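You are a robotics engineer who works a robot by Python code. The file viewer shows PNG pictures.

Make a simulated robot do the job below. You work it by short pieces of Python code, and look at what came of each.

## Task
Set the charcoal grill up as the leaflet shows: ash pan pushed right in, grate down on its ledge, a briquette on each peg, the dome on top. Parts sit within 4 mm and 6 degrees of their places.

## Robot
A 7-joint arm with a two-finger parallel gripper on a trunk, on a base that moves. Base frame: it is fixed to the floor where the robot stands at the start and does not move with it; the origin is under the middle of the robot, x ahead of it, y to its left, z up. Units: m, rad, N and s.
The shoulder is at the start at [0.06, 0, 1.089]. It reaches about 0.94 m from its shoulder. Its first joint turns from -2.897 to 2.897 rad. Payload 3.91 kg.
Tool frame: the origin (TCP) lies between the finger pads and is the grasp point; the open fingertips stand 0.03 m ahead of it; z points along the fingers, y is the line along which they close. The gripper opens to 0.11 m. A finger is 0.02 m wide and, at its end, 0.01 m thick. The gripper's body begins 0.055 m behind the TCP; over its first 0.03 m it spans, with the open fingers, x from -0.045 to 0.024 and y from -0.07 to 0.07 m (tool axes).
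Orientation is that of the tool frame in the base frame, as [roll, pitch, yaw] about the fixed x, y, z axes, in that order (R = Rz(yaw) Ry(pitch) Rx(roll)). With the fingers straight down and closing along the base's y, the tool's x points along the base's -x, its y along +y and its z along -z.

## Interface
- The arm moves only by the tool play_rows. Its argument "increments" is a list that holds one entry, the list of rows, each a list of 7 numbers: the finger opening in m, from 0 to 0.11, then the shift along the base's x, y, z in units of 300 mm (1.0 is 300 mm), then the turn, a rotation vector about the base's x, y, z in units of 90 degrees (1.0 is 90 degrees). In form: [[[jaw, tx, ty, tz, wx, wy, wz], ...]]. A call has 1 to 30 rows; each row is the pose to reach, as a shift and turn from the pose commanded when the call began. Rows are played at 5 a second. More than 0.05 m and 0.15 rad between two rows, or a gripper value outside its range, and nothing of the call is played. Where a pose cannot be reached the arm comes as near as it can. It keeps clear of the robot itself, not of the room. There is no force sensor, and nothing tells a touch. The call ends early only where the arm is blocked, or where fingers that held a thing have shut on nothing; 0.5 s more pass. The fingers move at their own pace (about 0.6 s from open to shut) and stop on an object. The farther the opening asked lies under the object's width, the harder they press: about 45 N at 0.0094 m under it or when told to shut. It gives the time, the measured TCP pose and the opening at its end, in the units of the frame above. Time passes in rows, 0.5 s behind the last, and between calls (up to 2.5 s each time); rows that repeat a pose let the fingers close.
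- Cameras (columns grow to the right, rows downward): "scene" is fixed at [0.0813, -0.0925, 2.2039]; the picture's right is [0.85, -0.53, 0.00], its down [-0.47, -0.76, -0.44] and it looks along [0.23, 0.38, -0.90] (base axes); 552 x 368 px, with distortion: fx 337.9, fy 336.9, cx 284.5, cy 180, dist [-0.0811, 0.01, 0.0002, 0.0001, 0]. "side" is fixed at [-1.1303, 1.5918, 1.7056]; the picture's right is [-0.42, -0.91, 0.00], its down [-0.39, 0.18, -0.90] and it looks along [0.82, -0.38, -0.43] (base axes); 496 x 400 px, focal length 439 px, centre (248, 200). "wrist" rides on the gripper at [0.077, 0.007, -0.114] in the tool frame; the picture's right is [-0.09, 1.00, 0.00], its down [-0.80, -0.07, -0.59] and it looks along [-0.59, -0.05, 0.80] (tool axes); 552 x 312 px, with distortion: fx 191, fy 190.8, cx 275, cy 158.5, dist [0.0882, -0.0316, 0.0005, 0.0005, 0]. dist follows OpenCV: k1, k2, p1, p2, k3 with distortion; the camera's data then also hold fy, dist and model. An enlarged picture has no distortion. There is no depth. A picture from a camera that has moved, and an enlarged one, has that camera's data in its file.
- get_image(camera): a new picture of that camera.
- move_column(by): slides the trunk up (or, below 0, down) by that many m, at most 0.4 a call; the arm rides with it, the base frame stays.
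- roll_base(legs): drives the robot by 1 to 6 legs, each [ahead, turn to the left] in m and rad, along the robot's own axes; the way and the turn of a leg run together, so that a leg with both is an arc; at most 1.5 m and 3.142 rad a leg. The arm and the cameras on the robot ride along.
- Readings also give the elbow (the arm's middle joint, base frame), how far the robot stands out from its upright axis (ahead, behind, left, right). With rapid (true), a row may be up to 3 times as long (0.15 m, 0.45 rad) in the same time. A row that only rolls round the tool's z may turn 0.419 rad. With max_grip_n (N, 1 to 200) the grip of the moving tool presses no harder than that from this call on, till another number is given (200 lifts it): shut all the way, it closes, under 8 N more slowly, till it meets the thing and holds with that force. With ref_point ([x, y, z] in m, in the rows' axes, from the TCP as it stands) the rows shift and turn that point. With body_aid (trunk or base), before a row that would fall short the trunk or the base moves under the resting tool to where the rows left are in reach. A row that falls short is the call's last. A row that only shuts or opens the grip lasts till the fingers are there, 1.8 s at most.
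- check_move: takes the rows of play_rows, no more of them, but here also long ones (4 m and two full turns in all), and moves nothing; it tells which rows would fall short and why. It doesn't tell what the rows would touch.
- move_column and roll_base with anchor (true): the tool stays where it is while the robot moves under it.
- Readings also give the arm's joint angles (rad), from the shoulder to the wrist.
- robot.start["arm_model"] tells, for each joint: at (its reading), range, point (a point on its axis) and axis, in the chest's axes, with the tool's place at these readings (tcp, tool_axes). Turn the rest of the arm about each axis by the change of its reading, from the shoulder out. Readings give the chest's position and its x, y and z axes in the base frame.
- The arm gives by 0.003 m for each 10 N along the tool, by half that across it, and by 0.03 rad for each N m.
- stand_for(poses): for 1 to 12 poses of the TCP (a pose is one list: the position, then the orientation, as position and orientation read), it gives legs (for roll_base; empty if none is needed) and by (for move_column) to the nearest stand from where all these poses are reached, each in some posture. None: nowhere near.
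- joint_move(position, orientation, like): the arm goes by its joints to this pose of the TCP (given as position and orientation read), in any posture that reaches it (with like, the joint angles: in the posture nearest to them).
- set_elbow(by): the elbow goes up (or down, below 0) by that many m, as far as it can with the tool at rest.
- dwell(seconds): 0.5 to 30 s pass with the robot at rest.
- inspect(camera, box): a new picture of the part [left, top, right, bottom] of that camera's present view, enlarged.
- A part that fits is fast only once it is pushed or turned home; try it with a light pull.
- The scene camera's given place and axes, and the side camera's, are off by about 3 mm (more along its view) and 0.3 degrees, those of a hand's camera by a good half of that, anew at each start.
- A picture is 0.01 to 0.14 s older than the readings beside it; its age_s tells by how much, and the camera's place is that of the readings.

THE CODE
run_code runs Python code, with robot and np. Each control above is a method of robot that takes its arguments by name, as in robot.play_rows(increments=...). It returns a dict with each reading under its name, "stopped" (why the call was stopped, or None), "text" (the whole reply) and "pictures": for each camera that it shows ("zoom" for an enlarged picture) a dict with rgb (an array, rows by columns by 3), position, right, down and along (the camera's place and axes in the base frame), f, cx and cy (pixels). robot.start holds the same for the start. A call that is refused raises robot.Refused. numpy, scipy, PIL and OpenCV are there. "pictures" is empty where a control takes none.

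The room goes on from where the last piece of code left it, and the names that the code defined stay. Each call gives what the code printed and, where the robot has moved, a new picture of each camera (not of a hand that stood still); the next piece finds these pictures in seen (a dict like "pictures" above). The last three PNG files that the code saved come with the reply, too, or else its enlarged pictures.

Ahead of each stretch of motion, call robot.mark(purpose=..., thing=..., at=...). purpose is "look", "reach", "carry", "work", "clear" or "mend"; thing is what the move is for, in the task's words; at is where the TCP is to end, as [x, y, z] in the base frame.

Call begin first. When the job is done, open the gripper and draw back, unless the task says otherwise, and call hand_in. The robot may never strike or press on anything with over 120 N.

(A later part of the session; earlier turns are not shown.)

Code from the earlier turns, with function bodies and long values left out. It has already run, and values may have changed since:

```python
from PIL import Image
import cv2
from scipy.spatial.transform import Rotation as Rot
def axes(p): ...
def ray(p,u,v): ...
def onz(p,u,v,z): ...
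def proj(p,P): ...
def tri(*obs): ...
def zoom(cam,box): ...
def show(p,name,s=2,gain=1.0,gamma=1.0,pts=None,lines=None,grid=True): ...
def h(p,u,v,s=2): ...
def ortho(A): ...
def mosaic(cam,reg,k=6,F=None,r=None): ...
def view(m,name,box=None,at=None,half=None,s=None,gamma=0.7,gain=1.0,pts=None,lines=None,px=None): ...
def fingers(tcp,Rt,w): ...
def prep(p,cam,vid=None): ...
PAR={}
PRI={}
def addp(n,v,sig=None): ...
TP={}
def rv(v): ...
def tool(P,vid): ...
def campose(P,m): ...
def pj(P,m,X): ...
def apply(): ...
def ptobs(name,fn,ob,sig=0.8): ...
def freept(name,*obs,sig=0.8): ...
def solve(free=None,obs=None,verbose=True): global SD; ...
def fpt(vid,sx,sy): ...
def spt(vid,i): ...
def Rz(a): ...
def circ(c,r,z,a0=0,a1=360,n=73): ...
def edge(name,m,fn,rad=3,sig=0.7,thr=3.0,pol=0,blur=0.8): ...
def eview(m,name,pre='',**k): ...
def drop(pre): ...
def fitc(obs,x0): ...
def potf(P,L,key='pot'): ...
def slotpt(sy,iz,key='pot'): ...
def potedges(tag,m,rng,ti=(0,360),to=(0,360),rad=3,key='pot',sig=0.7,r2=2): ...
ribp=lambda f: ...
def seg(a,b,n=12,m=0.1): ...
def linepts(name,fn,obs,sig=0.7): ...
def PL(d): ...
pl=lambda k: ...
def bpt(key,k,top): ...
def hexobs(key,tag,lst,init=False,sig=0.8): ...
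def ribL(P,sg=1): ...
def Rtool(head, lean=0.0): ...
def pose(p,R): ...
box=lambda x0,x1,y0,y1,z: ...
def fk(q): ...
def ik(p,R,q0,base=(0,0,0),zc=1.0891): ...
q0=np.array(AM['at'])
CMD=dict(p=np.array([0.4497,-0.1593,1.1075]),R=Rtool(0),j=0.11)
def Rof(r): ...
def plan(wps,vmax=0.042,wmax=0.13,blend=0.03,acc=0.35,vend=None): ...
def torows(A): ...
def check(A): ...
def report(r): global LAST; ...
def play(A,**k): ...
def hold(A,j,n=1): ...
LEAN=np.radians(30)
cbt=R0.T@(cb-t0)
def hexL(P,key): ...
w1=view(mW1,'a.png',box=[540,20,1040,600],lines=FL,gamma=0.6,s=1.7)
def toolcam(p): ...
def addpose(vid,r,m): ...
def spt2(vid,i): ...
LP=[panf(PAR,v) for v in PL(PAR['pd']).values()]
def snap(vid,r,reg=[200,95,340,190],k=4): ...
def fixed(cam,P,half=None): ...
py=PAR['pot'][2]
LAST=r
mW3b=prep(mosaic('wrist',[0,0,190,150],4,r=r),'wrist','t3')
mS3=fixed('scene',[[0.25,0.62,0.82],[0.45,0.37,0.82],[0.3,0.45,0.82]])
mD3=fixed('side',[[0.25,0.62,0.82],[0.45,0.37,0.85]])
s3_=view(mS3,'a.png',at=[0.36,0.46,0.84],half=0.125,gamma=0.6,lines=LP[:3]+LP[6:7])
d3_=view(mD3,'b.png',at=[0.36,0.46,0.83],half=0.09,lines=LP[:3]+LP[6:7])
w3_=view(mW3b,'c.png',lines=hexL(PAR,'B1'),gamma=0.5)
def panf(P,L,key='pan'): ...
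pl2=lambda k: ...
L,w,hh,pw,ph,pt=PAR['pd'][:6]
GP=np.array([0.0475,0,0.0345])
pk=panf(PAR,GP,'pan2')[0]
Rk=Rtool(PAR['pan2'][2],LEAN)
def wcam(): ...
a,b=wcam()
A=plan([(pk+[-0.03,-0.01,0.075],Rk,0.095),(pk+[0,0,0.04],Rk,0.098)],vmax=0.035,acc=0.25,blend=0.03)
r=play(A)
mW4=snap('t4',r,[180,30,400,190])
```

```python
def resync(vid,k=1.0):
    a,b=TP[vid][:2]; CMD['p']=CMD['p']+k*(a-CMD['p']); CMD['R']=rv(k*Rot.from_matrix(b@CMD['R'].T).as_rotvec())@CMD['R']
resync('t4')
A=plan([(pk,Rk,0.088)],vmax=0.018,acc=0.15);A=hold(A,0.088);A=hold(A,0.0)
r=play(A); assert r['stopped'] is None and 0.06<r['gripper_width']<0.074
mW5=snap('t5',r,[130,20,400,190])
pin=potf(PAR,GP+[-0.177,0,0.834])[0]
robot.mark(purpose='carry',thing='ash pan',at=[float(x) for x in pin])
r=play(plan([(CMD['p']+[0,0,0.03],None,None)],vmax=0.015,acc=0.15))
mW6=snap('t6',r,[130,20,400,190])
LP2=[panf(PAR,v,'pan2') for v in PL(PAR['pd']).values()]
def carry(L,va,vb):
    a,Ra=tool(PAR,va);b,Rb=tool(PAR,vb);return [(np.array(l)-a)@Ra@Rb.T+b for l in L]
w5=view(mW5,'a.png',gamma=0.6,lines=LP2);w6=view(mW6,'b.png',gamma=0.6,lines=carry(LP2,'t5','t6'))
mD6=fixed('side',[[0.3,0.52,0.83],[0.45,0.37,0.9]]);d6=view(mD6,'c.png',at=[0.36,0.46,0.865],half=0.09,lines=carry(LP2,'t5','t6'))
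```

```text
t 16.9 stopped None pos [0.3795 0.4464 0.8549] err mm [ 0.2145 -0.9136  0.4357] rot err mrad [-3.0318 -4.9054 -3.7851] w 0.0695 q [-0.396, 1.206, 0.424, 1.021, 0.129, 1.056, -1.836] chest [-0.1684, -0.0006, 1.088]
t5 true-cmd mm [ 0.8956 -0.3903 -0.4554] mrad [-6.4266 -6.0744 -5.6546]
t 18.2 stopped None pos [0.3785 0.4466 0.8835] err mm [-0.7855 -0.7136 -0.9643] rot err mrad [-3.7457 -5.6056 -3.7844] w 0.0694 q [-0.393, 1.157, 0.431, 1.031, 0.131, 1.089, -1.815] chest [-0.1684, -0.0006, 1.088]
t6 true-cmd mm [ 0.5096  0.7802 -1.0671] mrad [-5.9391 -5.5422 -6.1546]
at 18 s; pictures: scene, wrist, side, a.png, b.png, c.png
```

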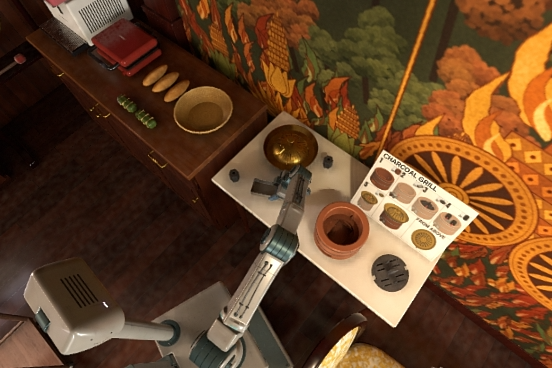

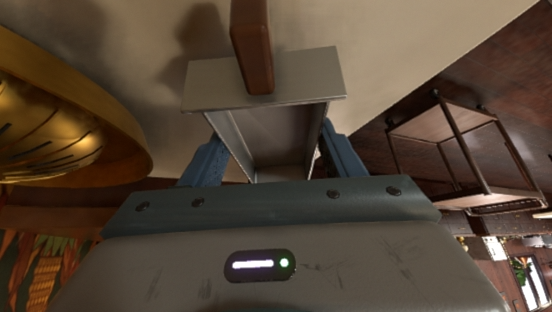

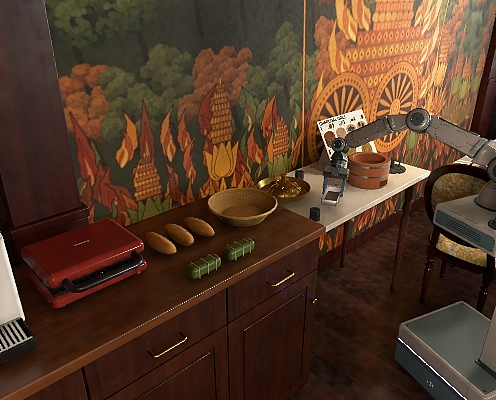

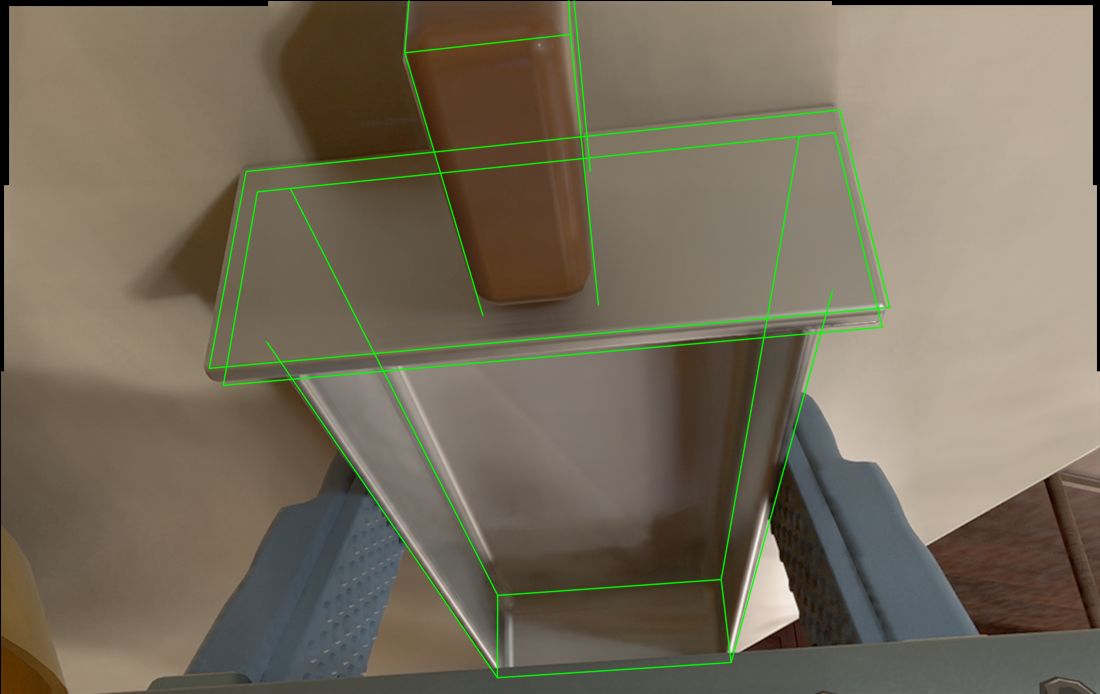

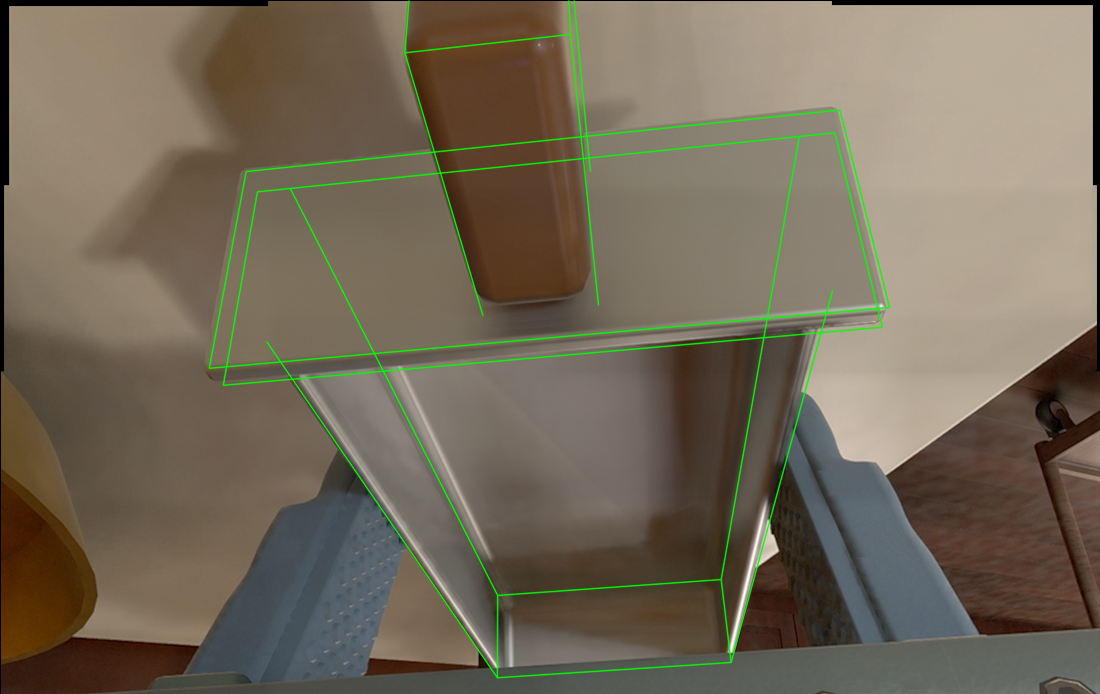

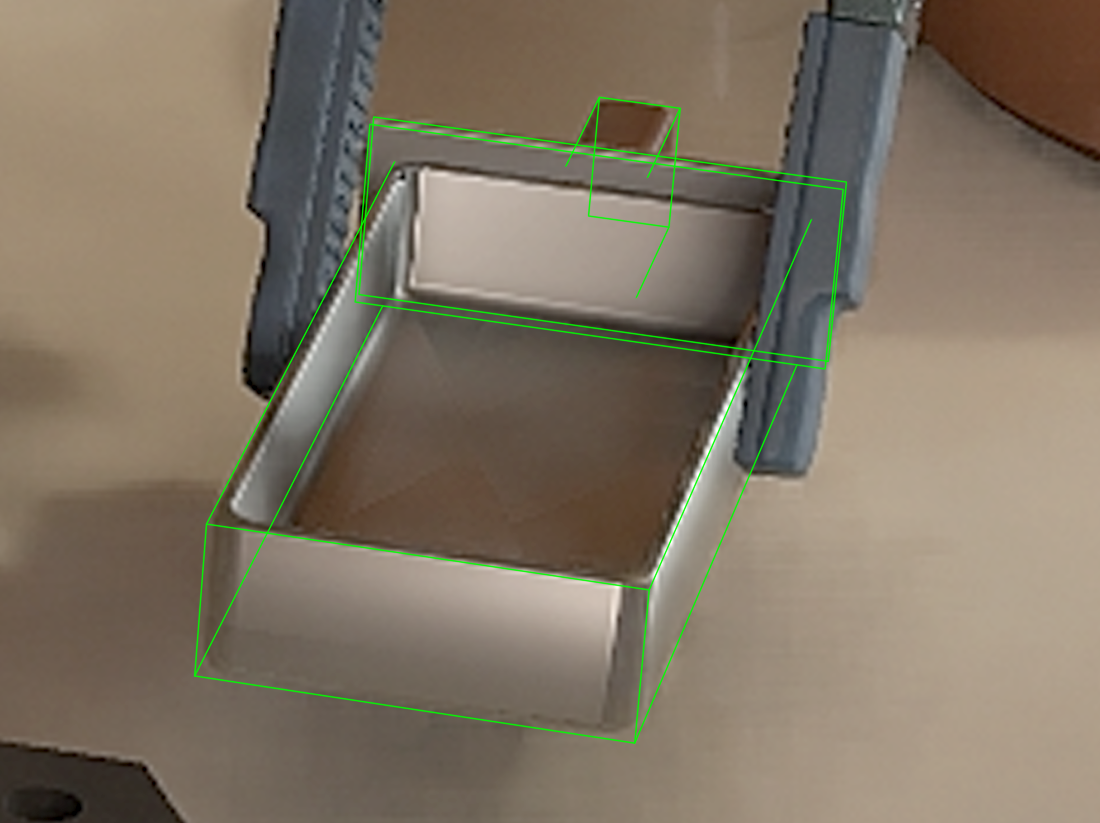

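```python
t5,R5=tool(PAR,'t5')
Rh=R5.T@Rz(PAR['pan2'][2]); ph_=R5.T@(panf(PAR,[0,0,0],'pan2')[0]-t5)
e=Rot.from_matrix(Rtool(0,LEAN)@Rh).as_rotvec(); print('in hand dev',e,Rh.T@-ph_)
LE=LEAN+e[1]; GH=Rh.T@-ph_; GH[1]=0
py=PAR['pot'][2]; zs=(PAR['slot'][1]+PAR['slot'][2]-PAR['pd'][2])/2; print(np.degrees(LE),GH,zs)
ppre=potf(PAR,GH+[-0.105-0.1536-0.008,0,zs])[0]; Rin=Rtool(py,LE)
ux=Rz(py)[:,0];uy=Rz(py)[:,1]
A=plan([([0.27,0.27,0.905],Rtool(np.radians(72),LE),None),(ppre-0.02*ux+[0,0,0.002],Rin,None),(ppre,Rin,None,0.01)],vmax=0.036,wmax=0.12,acc=0.22,blend=0.035)
pts=np.vstack([(np.array(v)-GH)@Rtool(0,LE) for v in PL(PAR['pd']).values()]+[[cbt]])
print(np.round([np.linalg.norm((pts@R.T+p)[:,:2]-PAR['pot'][:2],axis=1).min()-0.106 for p,R,j in A],3))
c=check(A)
if 'every row' in c['text']:
    r=play(A)
    mW7=snap('t7',r,[130,20,400,190])
    mS7=fixed('scene',[ppre,[0.5,0.15,0.95]]);mD7=fixed('side',[ppre-0.06*ux,[0.45,0.13,0.86]])
    SLL=[potf(PAR,np.vstack([circ([0,0],PAR['slot'][3],PAR['slot'][1],160.2,199.8,12),circ([0,0],PAR['slot'][3],PAR['slot'][2],199.8,160.2,12),circ([0,0],PAR['slot'][3],PAR['slot'][1],160.2,161,1)]))]
    L7=carry(LP2,'t5','t7')+SLL
    w7=view(mW7,'a.png',gamma=0.6,lines=L7);s7=view(mS7,'b.png',at=ppre+0.09*ux,half=0.09,lines=L7);d7=view(mD7,'c.png',at=ppre+0.06*ux-[0,0,0.02],half=0.12,lines=L7)
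```

```text
in hand dev [-0.0002 -0.0088  0.0057] [ 0.0466 -0.0004  0.034 ]
29.49342694700549 [0.0466 0.     0.034 ] 0.8339582497457997
[0.092 0.085 0.074 0.062 0.056 0.059 0.071 0.089 0.101 0.104 0.11  0.116
 0.118 0.096 0.068 0.044 0.025 0.016 0.016 0.021 0.022 0.016 0.012]
23 rows: every row is in reach
t 23.1 stopped None pos [0.2955 0.0839 0.8668] err mm [-0.5104 -0.6515 -1.2029] rot err mrad [-6.0353  3.1572  1.8832] w 0.0694 q [0.571, 0.792, 0.841, 2.461, 0.754, -0.599, -1.117] chest [-0.1684, 0.0005, 1.0903]
t7 true-cmd mm [-0.3009 -0.6174 -1.3847] mrad [-5.6824  6.1207  1.9894]
at 23 s; pictures: scene, wrist, side, a.png, b.png, c.png
```

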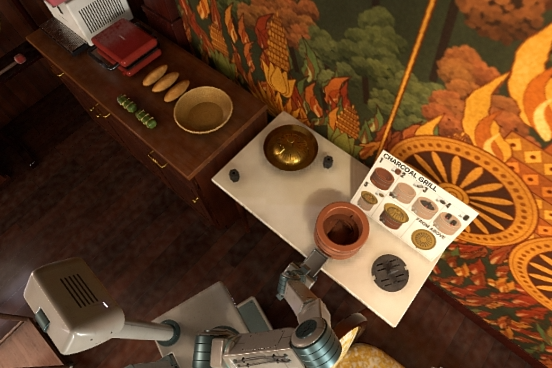

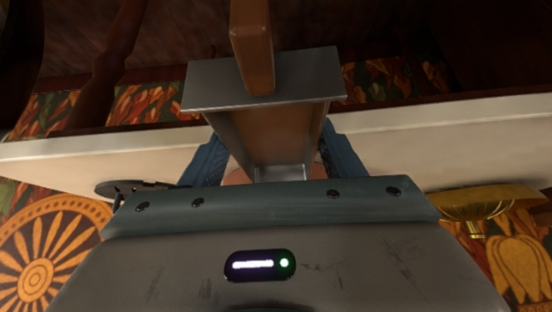

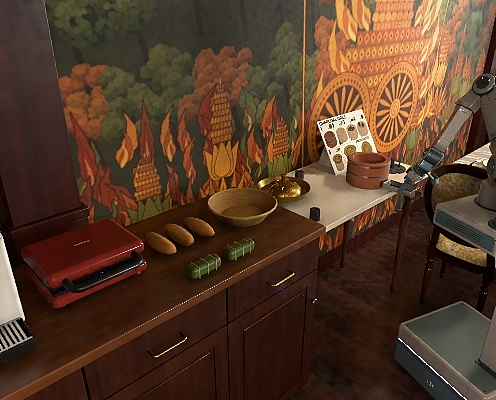

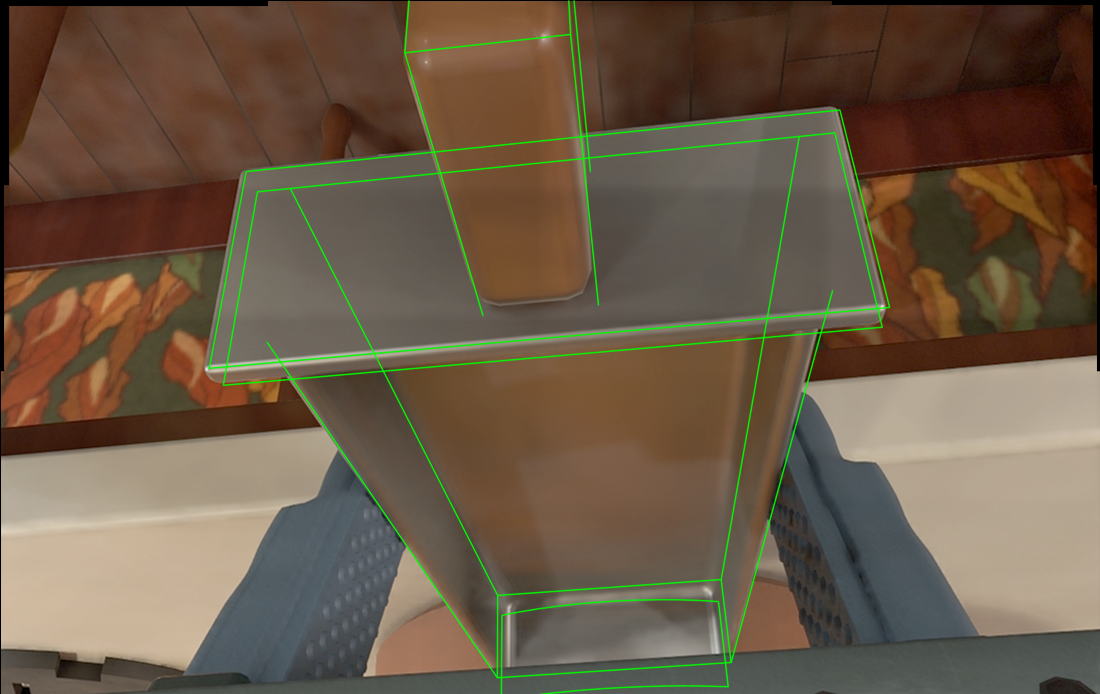

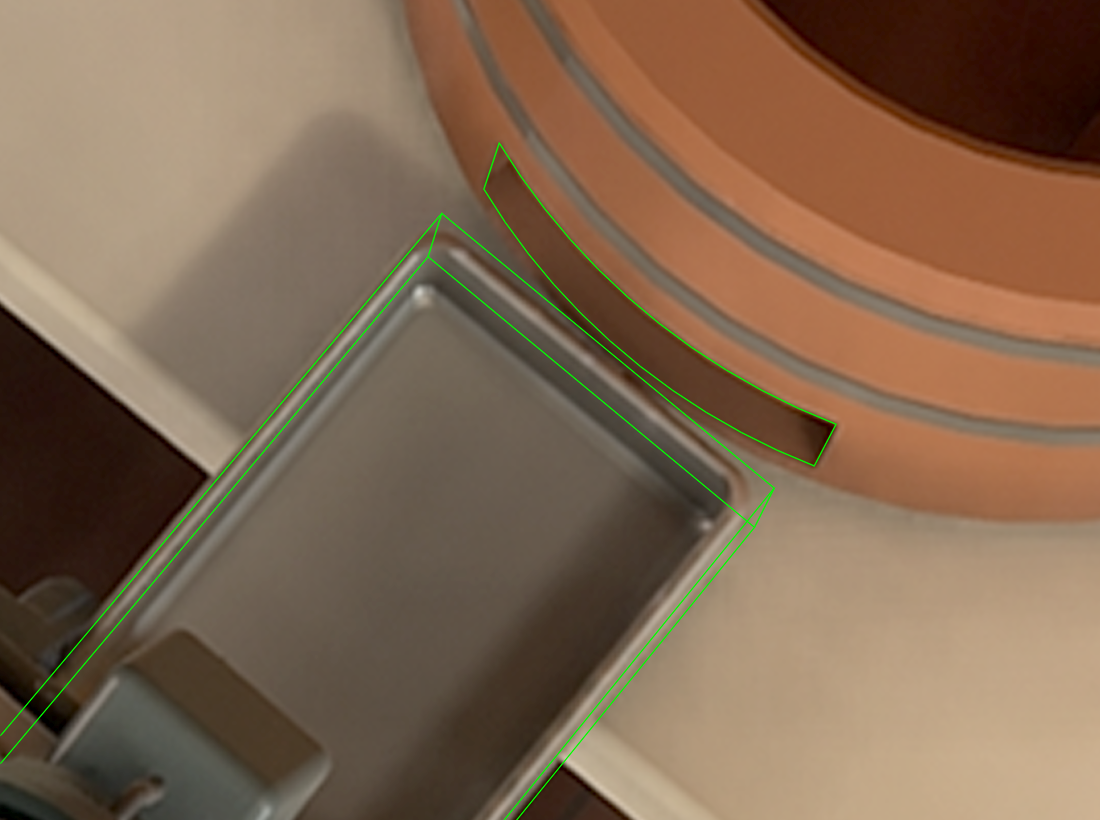

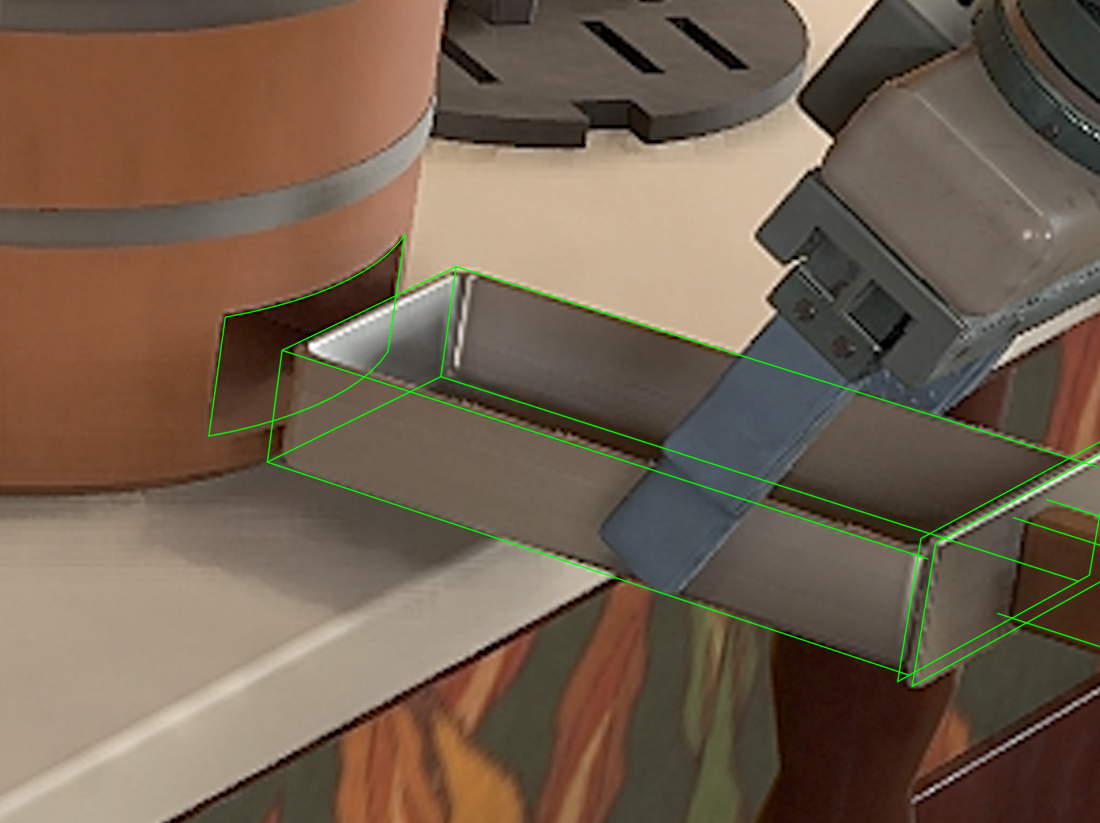

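```python
print(r['elbow'])
t7,R7=tool(PAR,'t7'); Rp=Rz(py); pc=np.r_[PAR['pot'][:2],0]
tip=Rp.T@(t7+R7@(ph_+Rh@[PAR['pd'][0],0,0])-pc); rr=Rot.from_matrix(Rp.T@R7@Rh).as_rotvec(); print('pred tip',tip,rr,'zs',zs)
addp('p7',np.r_[tip,rr],[.0015]*3+[.004]*3)
def p7f(P,L,key='p7'): return potf(P,(np.atleast_2d(L)-[P['pd'][0],0,0])@rv(P[key][3:]).T+P[key][:3])
def pe(k,a,b,n=16): return lambda P:p7f(P,(lambda s:np.array(s[0])+np.linspace(a,b,n)[:,None]*(np.array(s[1])-np.array(s[0])))(PL(P['pd'])[k]))
def prof(m,X,rad=7):
    q=pj(PAR,m,X); t=(q[-1]-q[0])/np.linalg.norm(q[-1]-q[0]); n=np.array([-t[1],t[0]]); ss=np.arange(-rad,rad+.1,0.25)
    pts=q[None]+ss[:,None,None]*n
    return ss,cv2.remap(m['rgb'].astype(np.float32),pts[...,0].astype(np.float32),pts[...,1].astype(np.float32),cv2.INTER_CUBIC).mean(1),n
def rect(m,name,org,ex,ey,size,res=0.00015,lines=None,gamma=0.6,gain=1):
    W,H=int(size[0]/res),int(size[1]/res); org=np.array(org,float);ex=np.array(ex,float);ey=np.array(ey,float)
    f=lambda u,v:org+(u-W/2)*res*ex+(v-H/2)*res*ey
    src=np.float32([[0,0],[W,0],[W,H],[0,H]]); dst=np.float32(pj(PAR,m,[f(*s) for s in src])); Hm=cv2.getPerspectiveTransform(src,dst)
    im=cv2.warpPerspective(m['rgb'],Hm,(W,H),flags=cv2.INTER_CUBIC|cv2.WARP_INVERSE_MAP); im=(np.clip(im/255*gain,0,1)**gamma*255).astype(np.uint8)
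    for L in lines or []:
        q=cv2.perspectiveTransform(pj(PAR,m,np.array(L))[None],np.linalg.inv(Hm))[0]
        cv2.polylines(im,[np.int32(q*16)],False,(0,255,0),1,cv2.LINE_AA,4)
    Image.fromarray(im).save(name)
    return lambda u,v:(m,*pj(PAR,m,f(u,v))[0])
w=PAR['slot'][0];z1=PAR['slot'][2];z0=PAR['slot'][1]
rect(mS7,'a.png',potf(PAR,[-0.125,0,0.859])[0],-uy,-ux,(0.11,0.09),res=0.0001,lines=[potf(PAR,[[x,s*w,0.859],[x+.008,s*w,0.859]]) for s in(1,-1) for x in(-.165,-.145,-.125)])
rect(mD7,'b.png',potf(PAR,[-0.125,w,0.85])[0],-ux,[0,0,-1],(0.11,0.08),res=0.0001,lines=[potf(PAR,[[x,w,z],[x+.008,w,z]]) for z in(z0,z1) for x in(-.165,-.145,-.125,-.107)],gain=1.5)
for m,k in((mS7,'topL'),(mS7,'topR'),(mD7,'topL'),(mD7,'topR'),(mD7,'botL')):
    ss,pr,n=prof(m,pe(k,0.62,0.92,60)(PAR),6); X=pe(k,.8,.8,1)(PAR); g=[(pj(PAR,m,X+0.001*d)-pj(PAR,m,X))[0]@n for d in(uy,np.array([0,0,1.]))]
    print(m['cam'],k,'px/mm y,z',np.round(g,2),np.round(pr.mean(1)[::2]).astype(int).tolist())
```

```text
[0.1503, -0.1331, 1.3376]
pred tip [-0.1137  0.0005  0.8318] [-0.0038  0.0075  0.0076] zs 0.8339582497457997
scene topL px/mm y,z [-1.49 -0.16] [79, 79, 78, 78, 77, 77, 76, 76, 78, 80, 76, 65, 55, 57, 79, 110, 127, 115, 88, 70, 68, 71, 68, 61, 54]
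scene topR px/mm y,z [-1.54 -0.08] [38, 49, 55, 56, 59, 76, 102, 126, 133, 122, 109, 106, 112, 114, 110, 105, 103, 104, 106, 107, 107, 108, 109, 110, 111]
side topL px/mm y,z [-0.52  1.13] [62, 62, 62, 62, 62, 62, 61, 61, 61, 61, 61, 58, 52, 53, 64, 69, 58, 46, 44, 47, 49, 50, 51, 51, 52]
side topR px/mm y,z [-0.49  1.12] [51, 51, 52, 52, 52, 52, 52, 53, 52, 43, 31, 44, 96, 152, 170, 159, 150, 149, 150, 150, 150, 150, 150, 150, 150]
side botL px/mm y,z [-0.53  1.11] [52, 51, 51, 50, 50, 49, 49, 48, 48, 48, 46, 43, 42, 49, 58, 63, 63, 63, 63, 63, 63, 63, 63, 63, 63]
at 23 s; pictures: a.png, b.png
```

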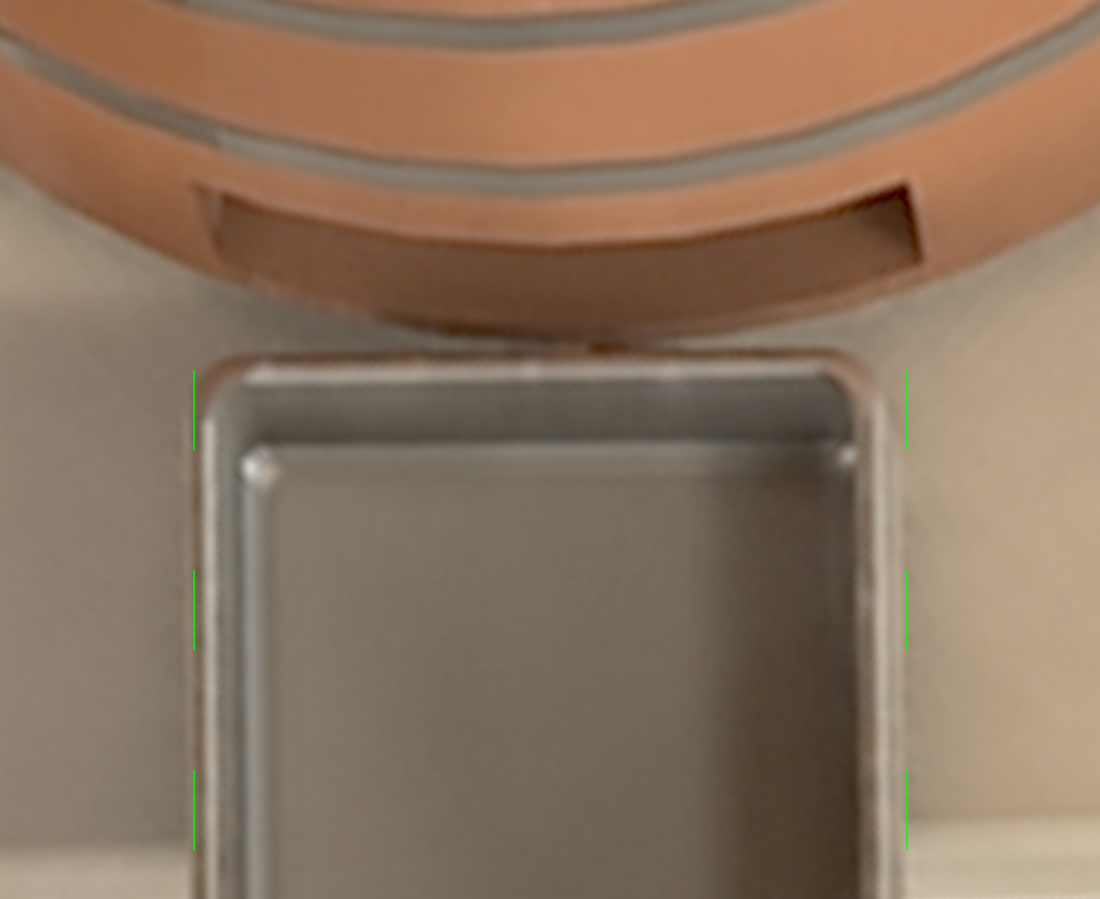

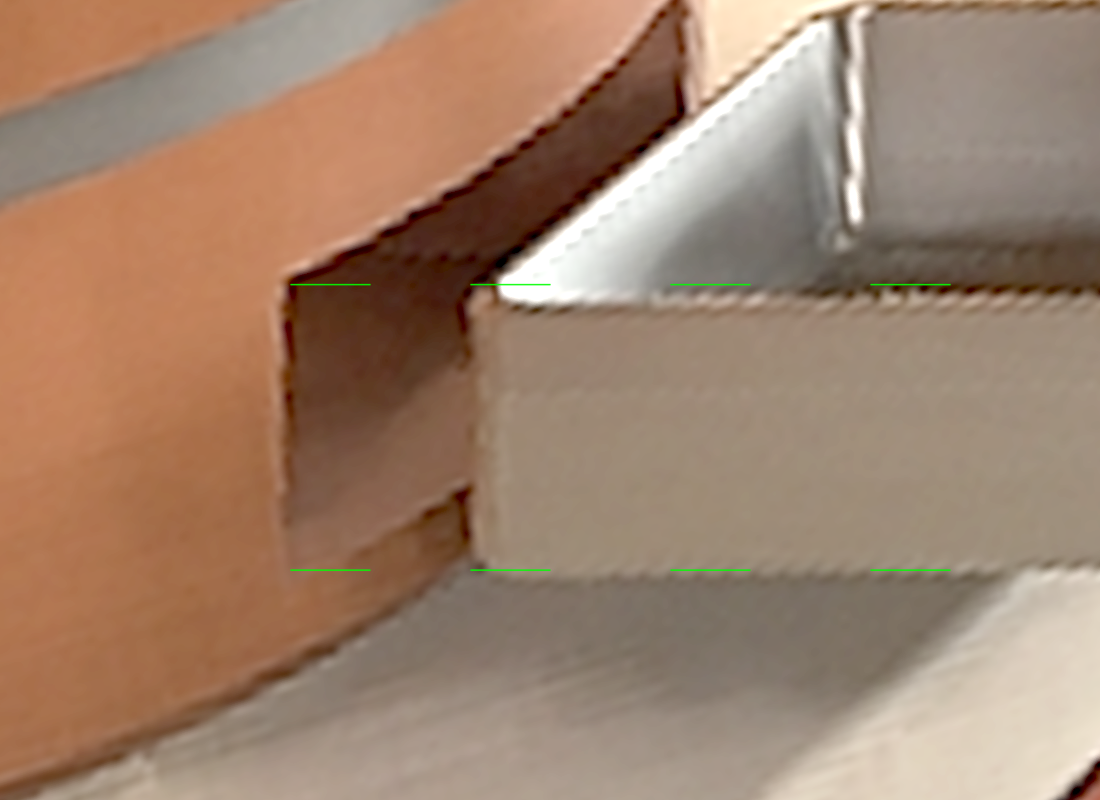

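```python
def nudge(d,w=(0,0,0),about=None,F=np.eye(3)):
    R=rv(F@np.array(w,float)); about=CMD['p'] if about is None else about
    return about+F@np.array(d,float)+R@(CMD['p']-about), R@CMD['R']
tipw=potf(PAR,tip+[0,0,0.013])[0]
p,R=nudge([0.007,-0.0009,0.0016],[0.003,-0.006,-0.008],tipw,Rp)
r=play(plan([(p,R,None)],vmax=0.004,acc=0.1))
def mouth(vid):
    global mS8,mD8,mW8
    mW8=snap(vid,LAST,[210,110,348,188])
    t,R=tool(PAR,vid); tip=Rp.T@(t+R@(ph_+Rh@[PAR['pd'][0],0,0])-pc); rr=Rot.from_matrix(Rp.T@R@Rh).as_rotvec(); print('pred tip',tip,rr)
    mS8=fixed('scene',[t,[0.55,0.15,0.95]]);mD8=fixed('side',[t-0.06*ux,[0.45,0.13,0.86]])
    rect(mS8,'a.png',potf(PAR,[-0.125,0,0.8605])[0],-uy,-ux,(0.11,0.09),res=0.0001,lines=[potf(PAR,[[x,s*w,0.8605],[x+.008,s*w,0.8605]]) for s in(1,-1) for x in(-.165,-.145,-.125)])
    rect(mD8,'b.png',potf(PAR,[-0.125,w,0.85])[0],-ux,[0,0,-1],(0.11,0.08),res=0.0001,lines=[potf(PAR,[[x,w,z],[x+.008,w,z]]) for z in(z0,z1) for x in(-.165,-.145,-.125)],gain=1.5)
    return tip
tip=mouth('t8')
```

```text
t 24.0 stopped None pos [0.3013 0.0854 0.8696] err mm [-1.3208 -0.9939  0.6359] rot err mrad [-2.3353  5.3036  1.9081] w 0.0694 q [0.565, 0.791, 0.838, 2.443, 0.763, -0.586, -1.115] chest [-0.1685, 0.0006, 1.0903]
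t8 true-cmd mm [-0.6911 -1.2522  0.0348] mrad [-1.5854  6.5176  1.4105]
pred tip [-0.1072 -0.0007  0.8349] [ 0.0032  0.0007 -0.0009]
at 24 s; pictures: scene, wrist, side, a.png, b.png
```

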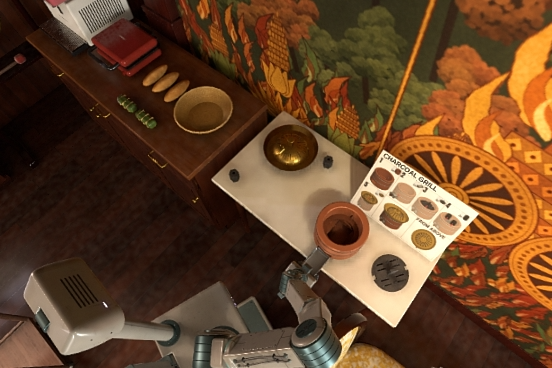

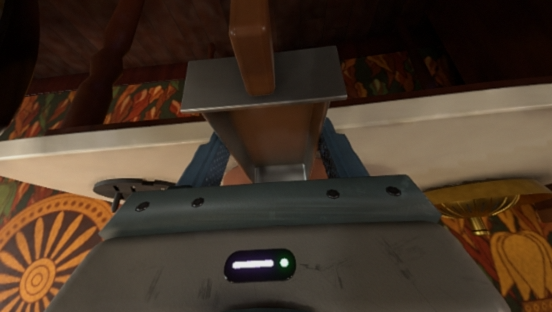

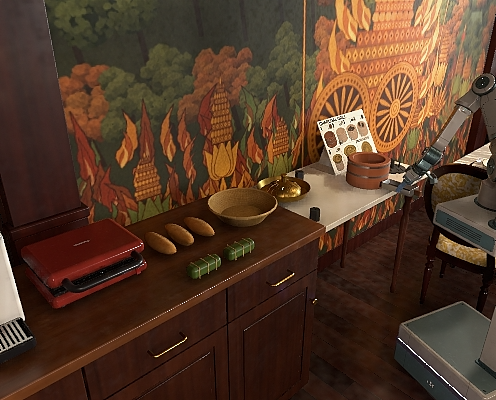

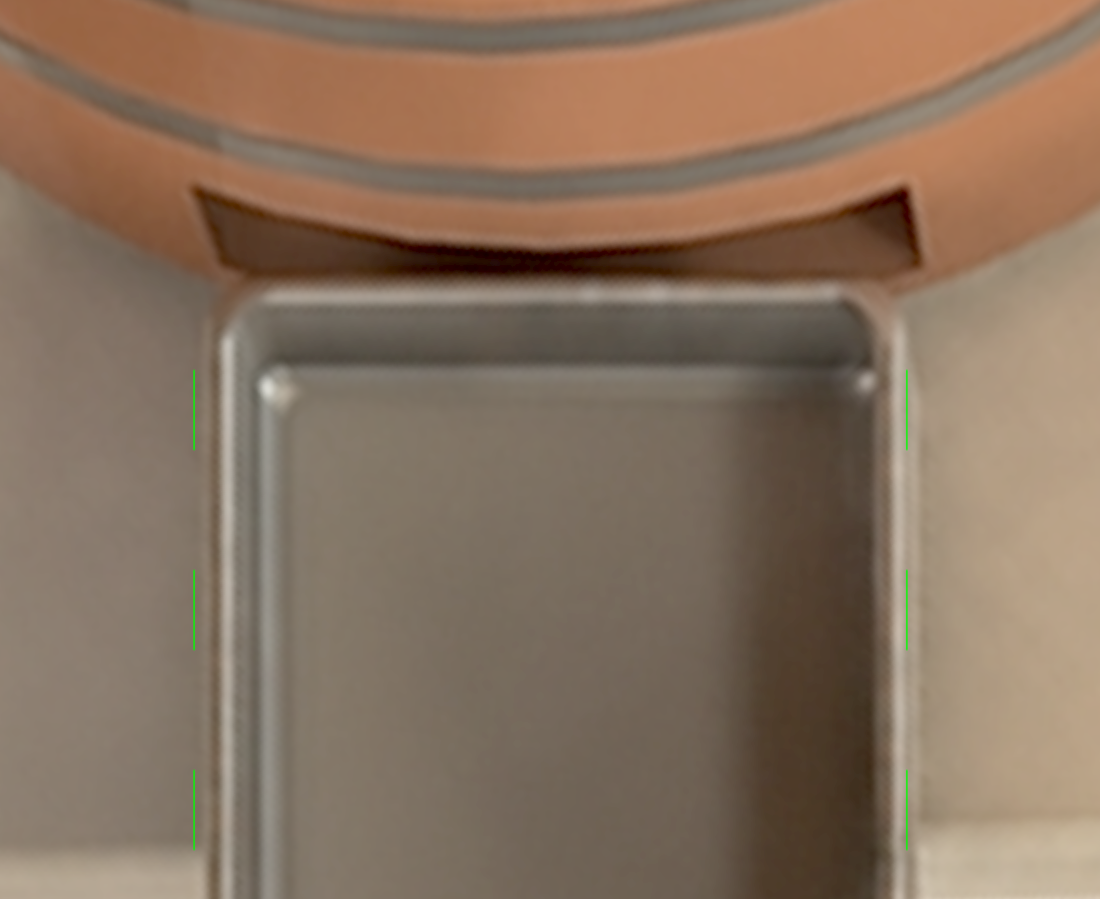

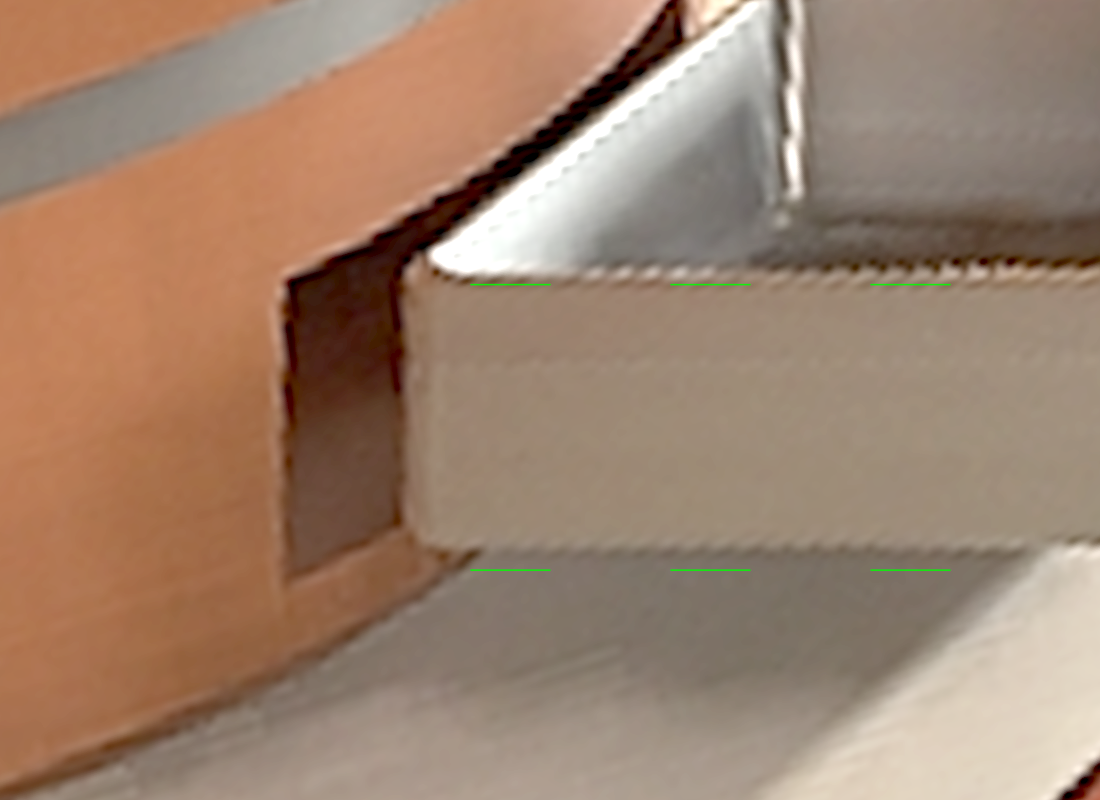

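```python
p1,_=nudge([0.0015,0.0005,-0.0007],F=Rp);p2,_=nudge([0.016,0.0005,-0.0007],F=Rp)
r=play(plan([(p1,None,None),(p2,None,None)],vmax=0.005,acc=0.05,blend=0))
tip=mouth('t9')
```

```text
t 25.5 stopped None pos [0.3179 0.0908 0.8661] err mm [ 0.0851 -0.6326 -2.1641] rot err mrad [-4.0099  4.8187  2.918 ] w 0.0694 q [0.529, 0.794, 0.815, 2.395, 0.792, -0.56, -1.138] chest [-0.1685, 0.0006, 1.0903]
t9 true-cmd mm [-0.998  -0.5886 -0.1889] mrad [-2.7648  6.4456  2.0324]
pred tip [-0.0913  0.0005  0.8339] [ 0.002   0.001  -0.0003]
at 26 s; pictures: scene, wrist, side, a.png, b.png
```

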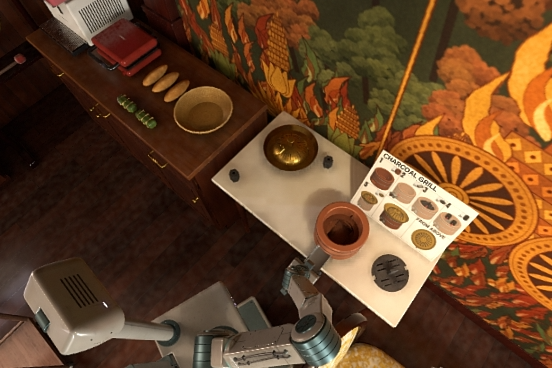

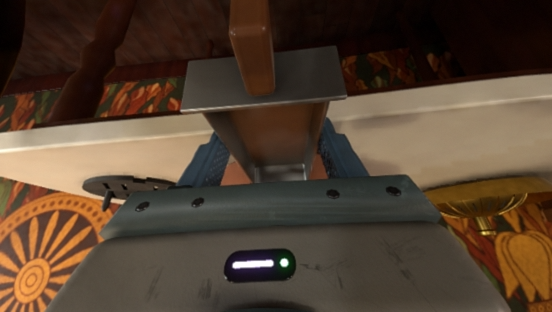

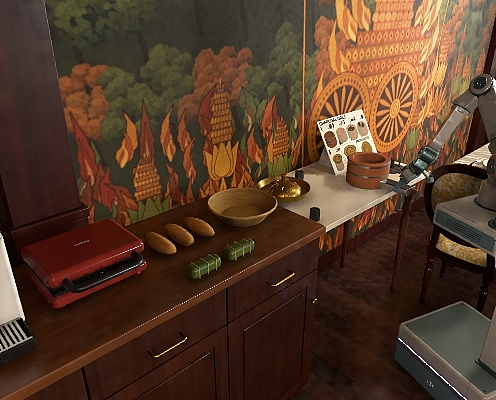

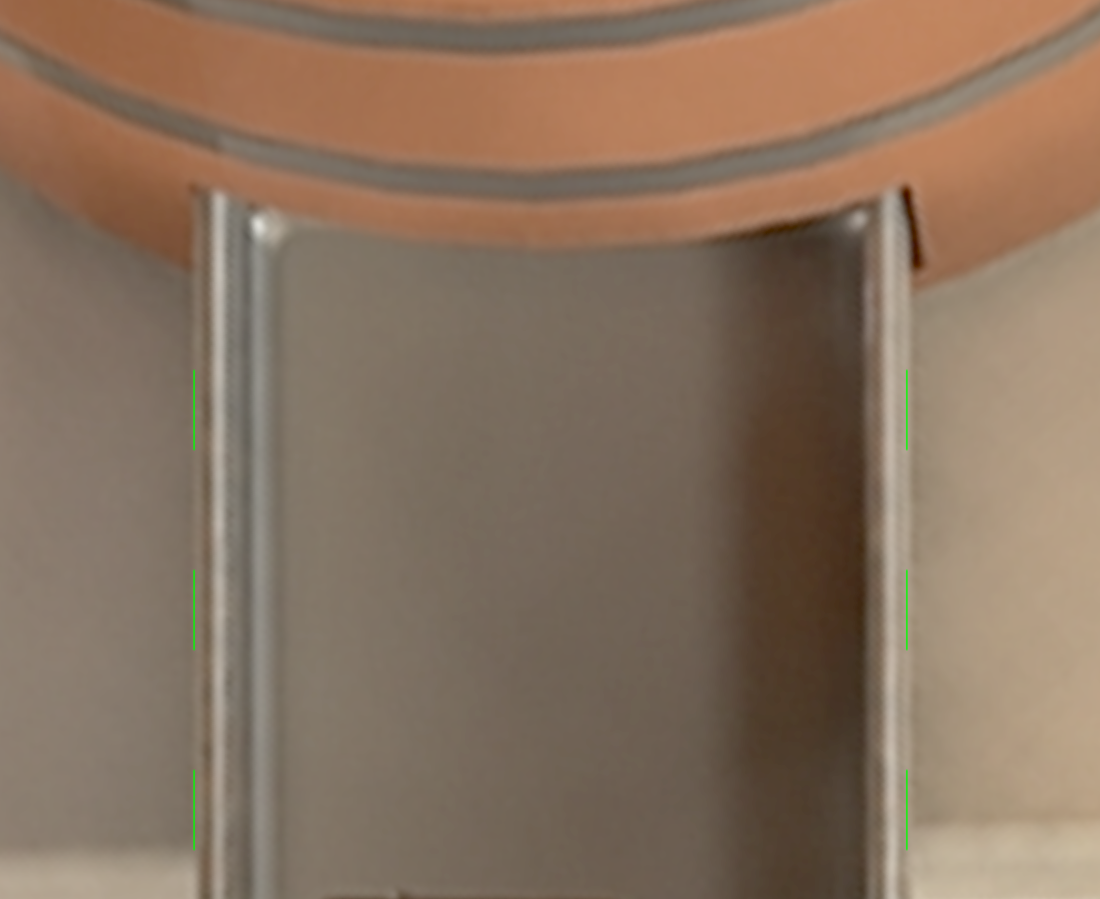

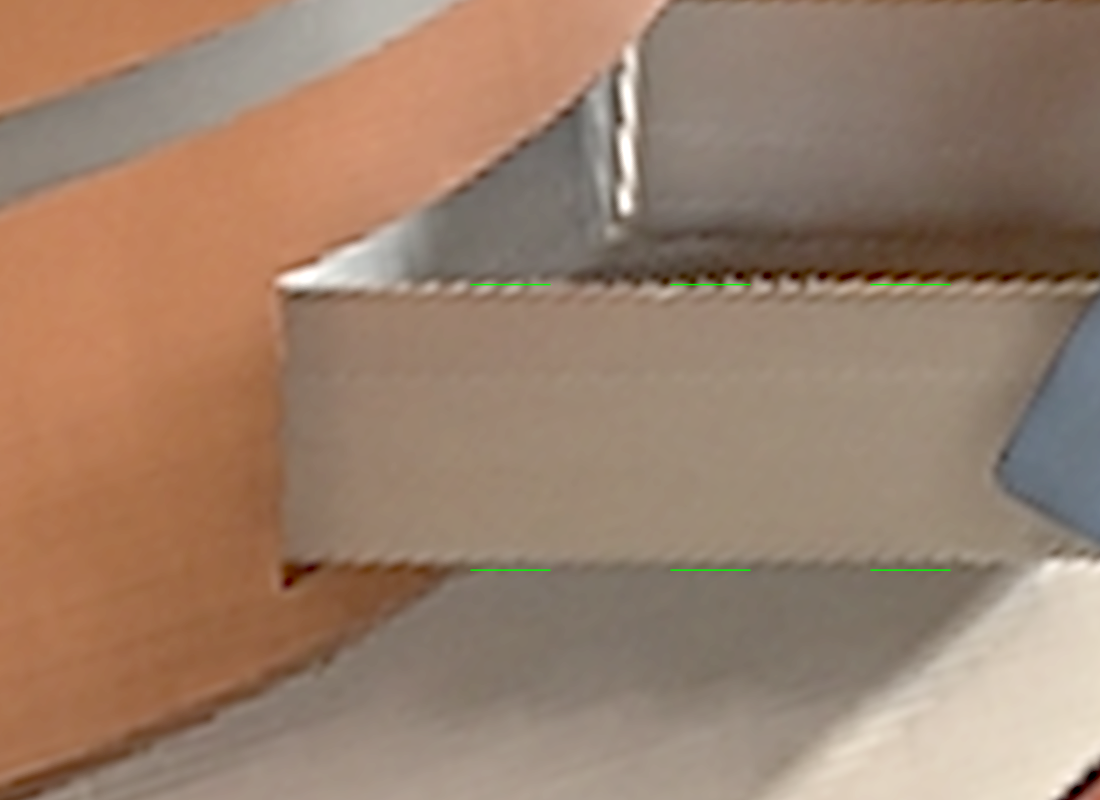

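```python
bx=tri(s7(188,630),d7(799,98)); print('motor box corner rel TCP',Rp.T@(bx[0]-t7),bx[1])
assert (Rp.T@(bx[0]-t7))[0]<0.018
p,_=nudge([0.067,-0.0002,-0.0006],F=Rp)
r=play(plan([(p,None,None)],vmax=0.011,acc=0.08)); assert r['stopped'] is None
a,b=wcam(); print((a-CMD['p'])*1000,Rot.from_matrix(b@CMD['R'].T).as_rotvec()*1000)
assert np.linalg.norm(a-CMD['p'])<0.004
p,_=nudge([-0.083,0,0],F=Rp)
robot.mark(purpose='reach',thing='ash pan',at=[float(x) for x in p])
A=hold([],0.096); CMD['j']=0.096
A+=plan([(p,None,None)],vmax=0.028,acc=0.25)
r=play(A)
mS10=fixed('scene',[p,[0.6,0.15,0.95],[0.5,0.25,0.95]]);mD10=fixed('side',[p,[0.45,0.13,0.86]]);mW10=snap('t10',r)
LIN=lambda x:[potf(PAR,np.array(v)+[x,0,0.832]) for v in PL(PAR['pd']).values()]
view(mS10,'a.png',at=potf(PAR,[-0.08,0,0.86])[0],half=0.2,lines=[circ(PAR['pot'],*PAR['c_ti'])]);view(mD10,'b.png',at=potf(PAR,[-0.16,0,0.86])[0],half=0.12);view(mW10,'c.png',lines=LIN(-0.178))
```

```text
motor box corner rel TCP [0.0082 0.0152 0.0746] [0.0002, 0.0002]
t 27.9 stopped None pos [0.3824 0.1105 0.8659] err mm [ 0.306   0.1666 -1.7641] rot err mrad [-4.0051  4.8227  0.9181] w 0.0694 q [0.387, 0.806, 0.707, 2.183, 0.965, -0.438, -1.285] chest [-0.1684, 0.0008, 1.09]
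[-0.1675 -0.1381 -0.6529] [-3.7561  4.251   2.9608]
t 29.9 stopped None pos [0.302  0.0858 0.867 ] err mm [-0.5353 -0.8815 -0.6641] rot err mrad [-4.0051  4.8227  0.9181] w 0.0957 q [0.569, 0.799, 0.845, 2.443, 0.766, -0.597, -1.121] chest [-0.1677, 0.001, 1.0903]
t10 true-cmd mm [-0.0545 -1.8283  0.2516] mrad [-3.2528  3.5007 -0.9743]
at 30 s; pictures: scene, wrist, side, a.png, b.png, c.png
```

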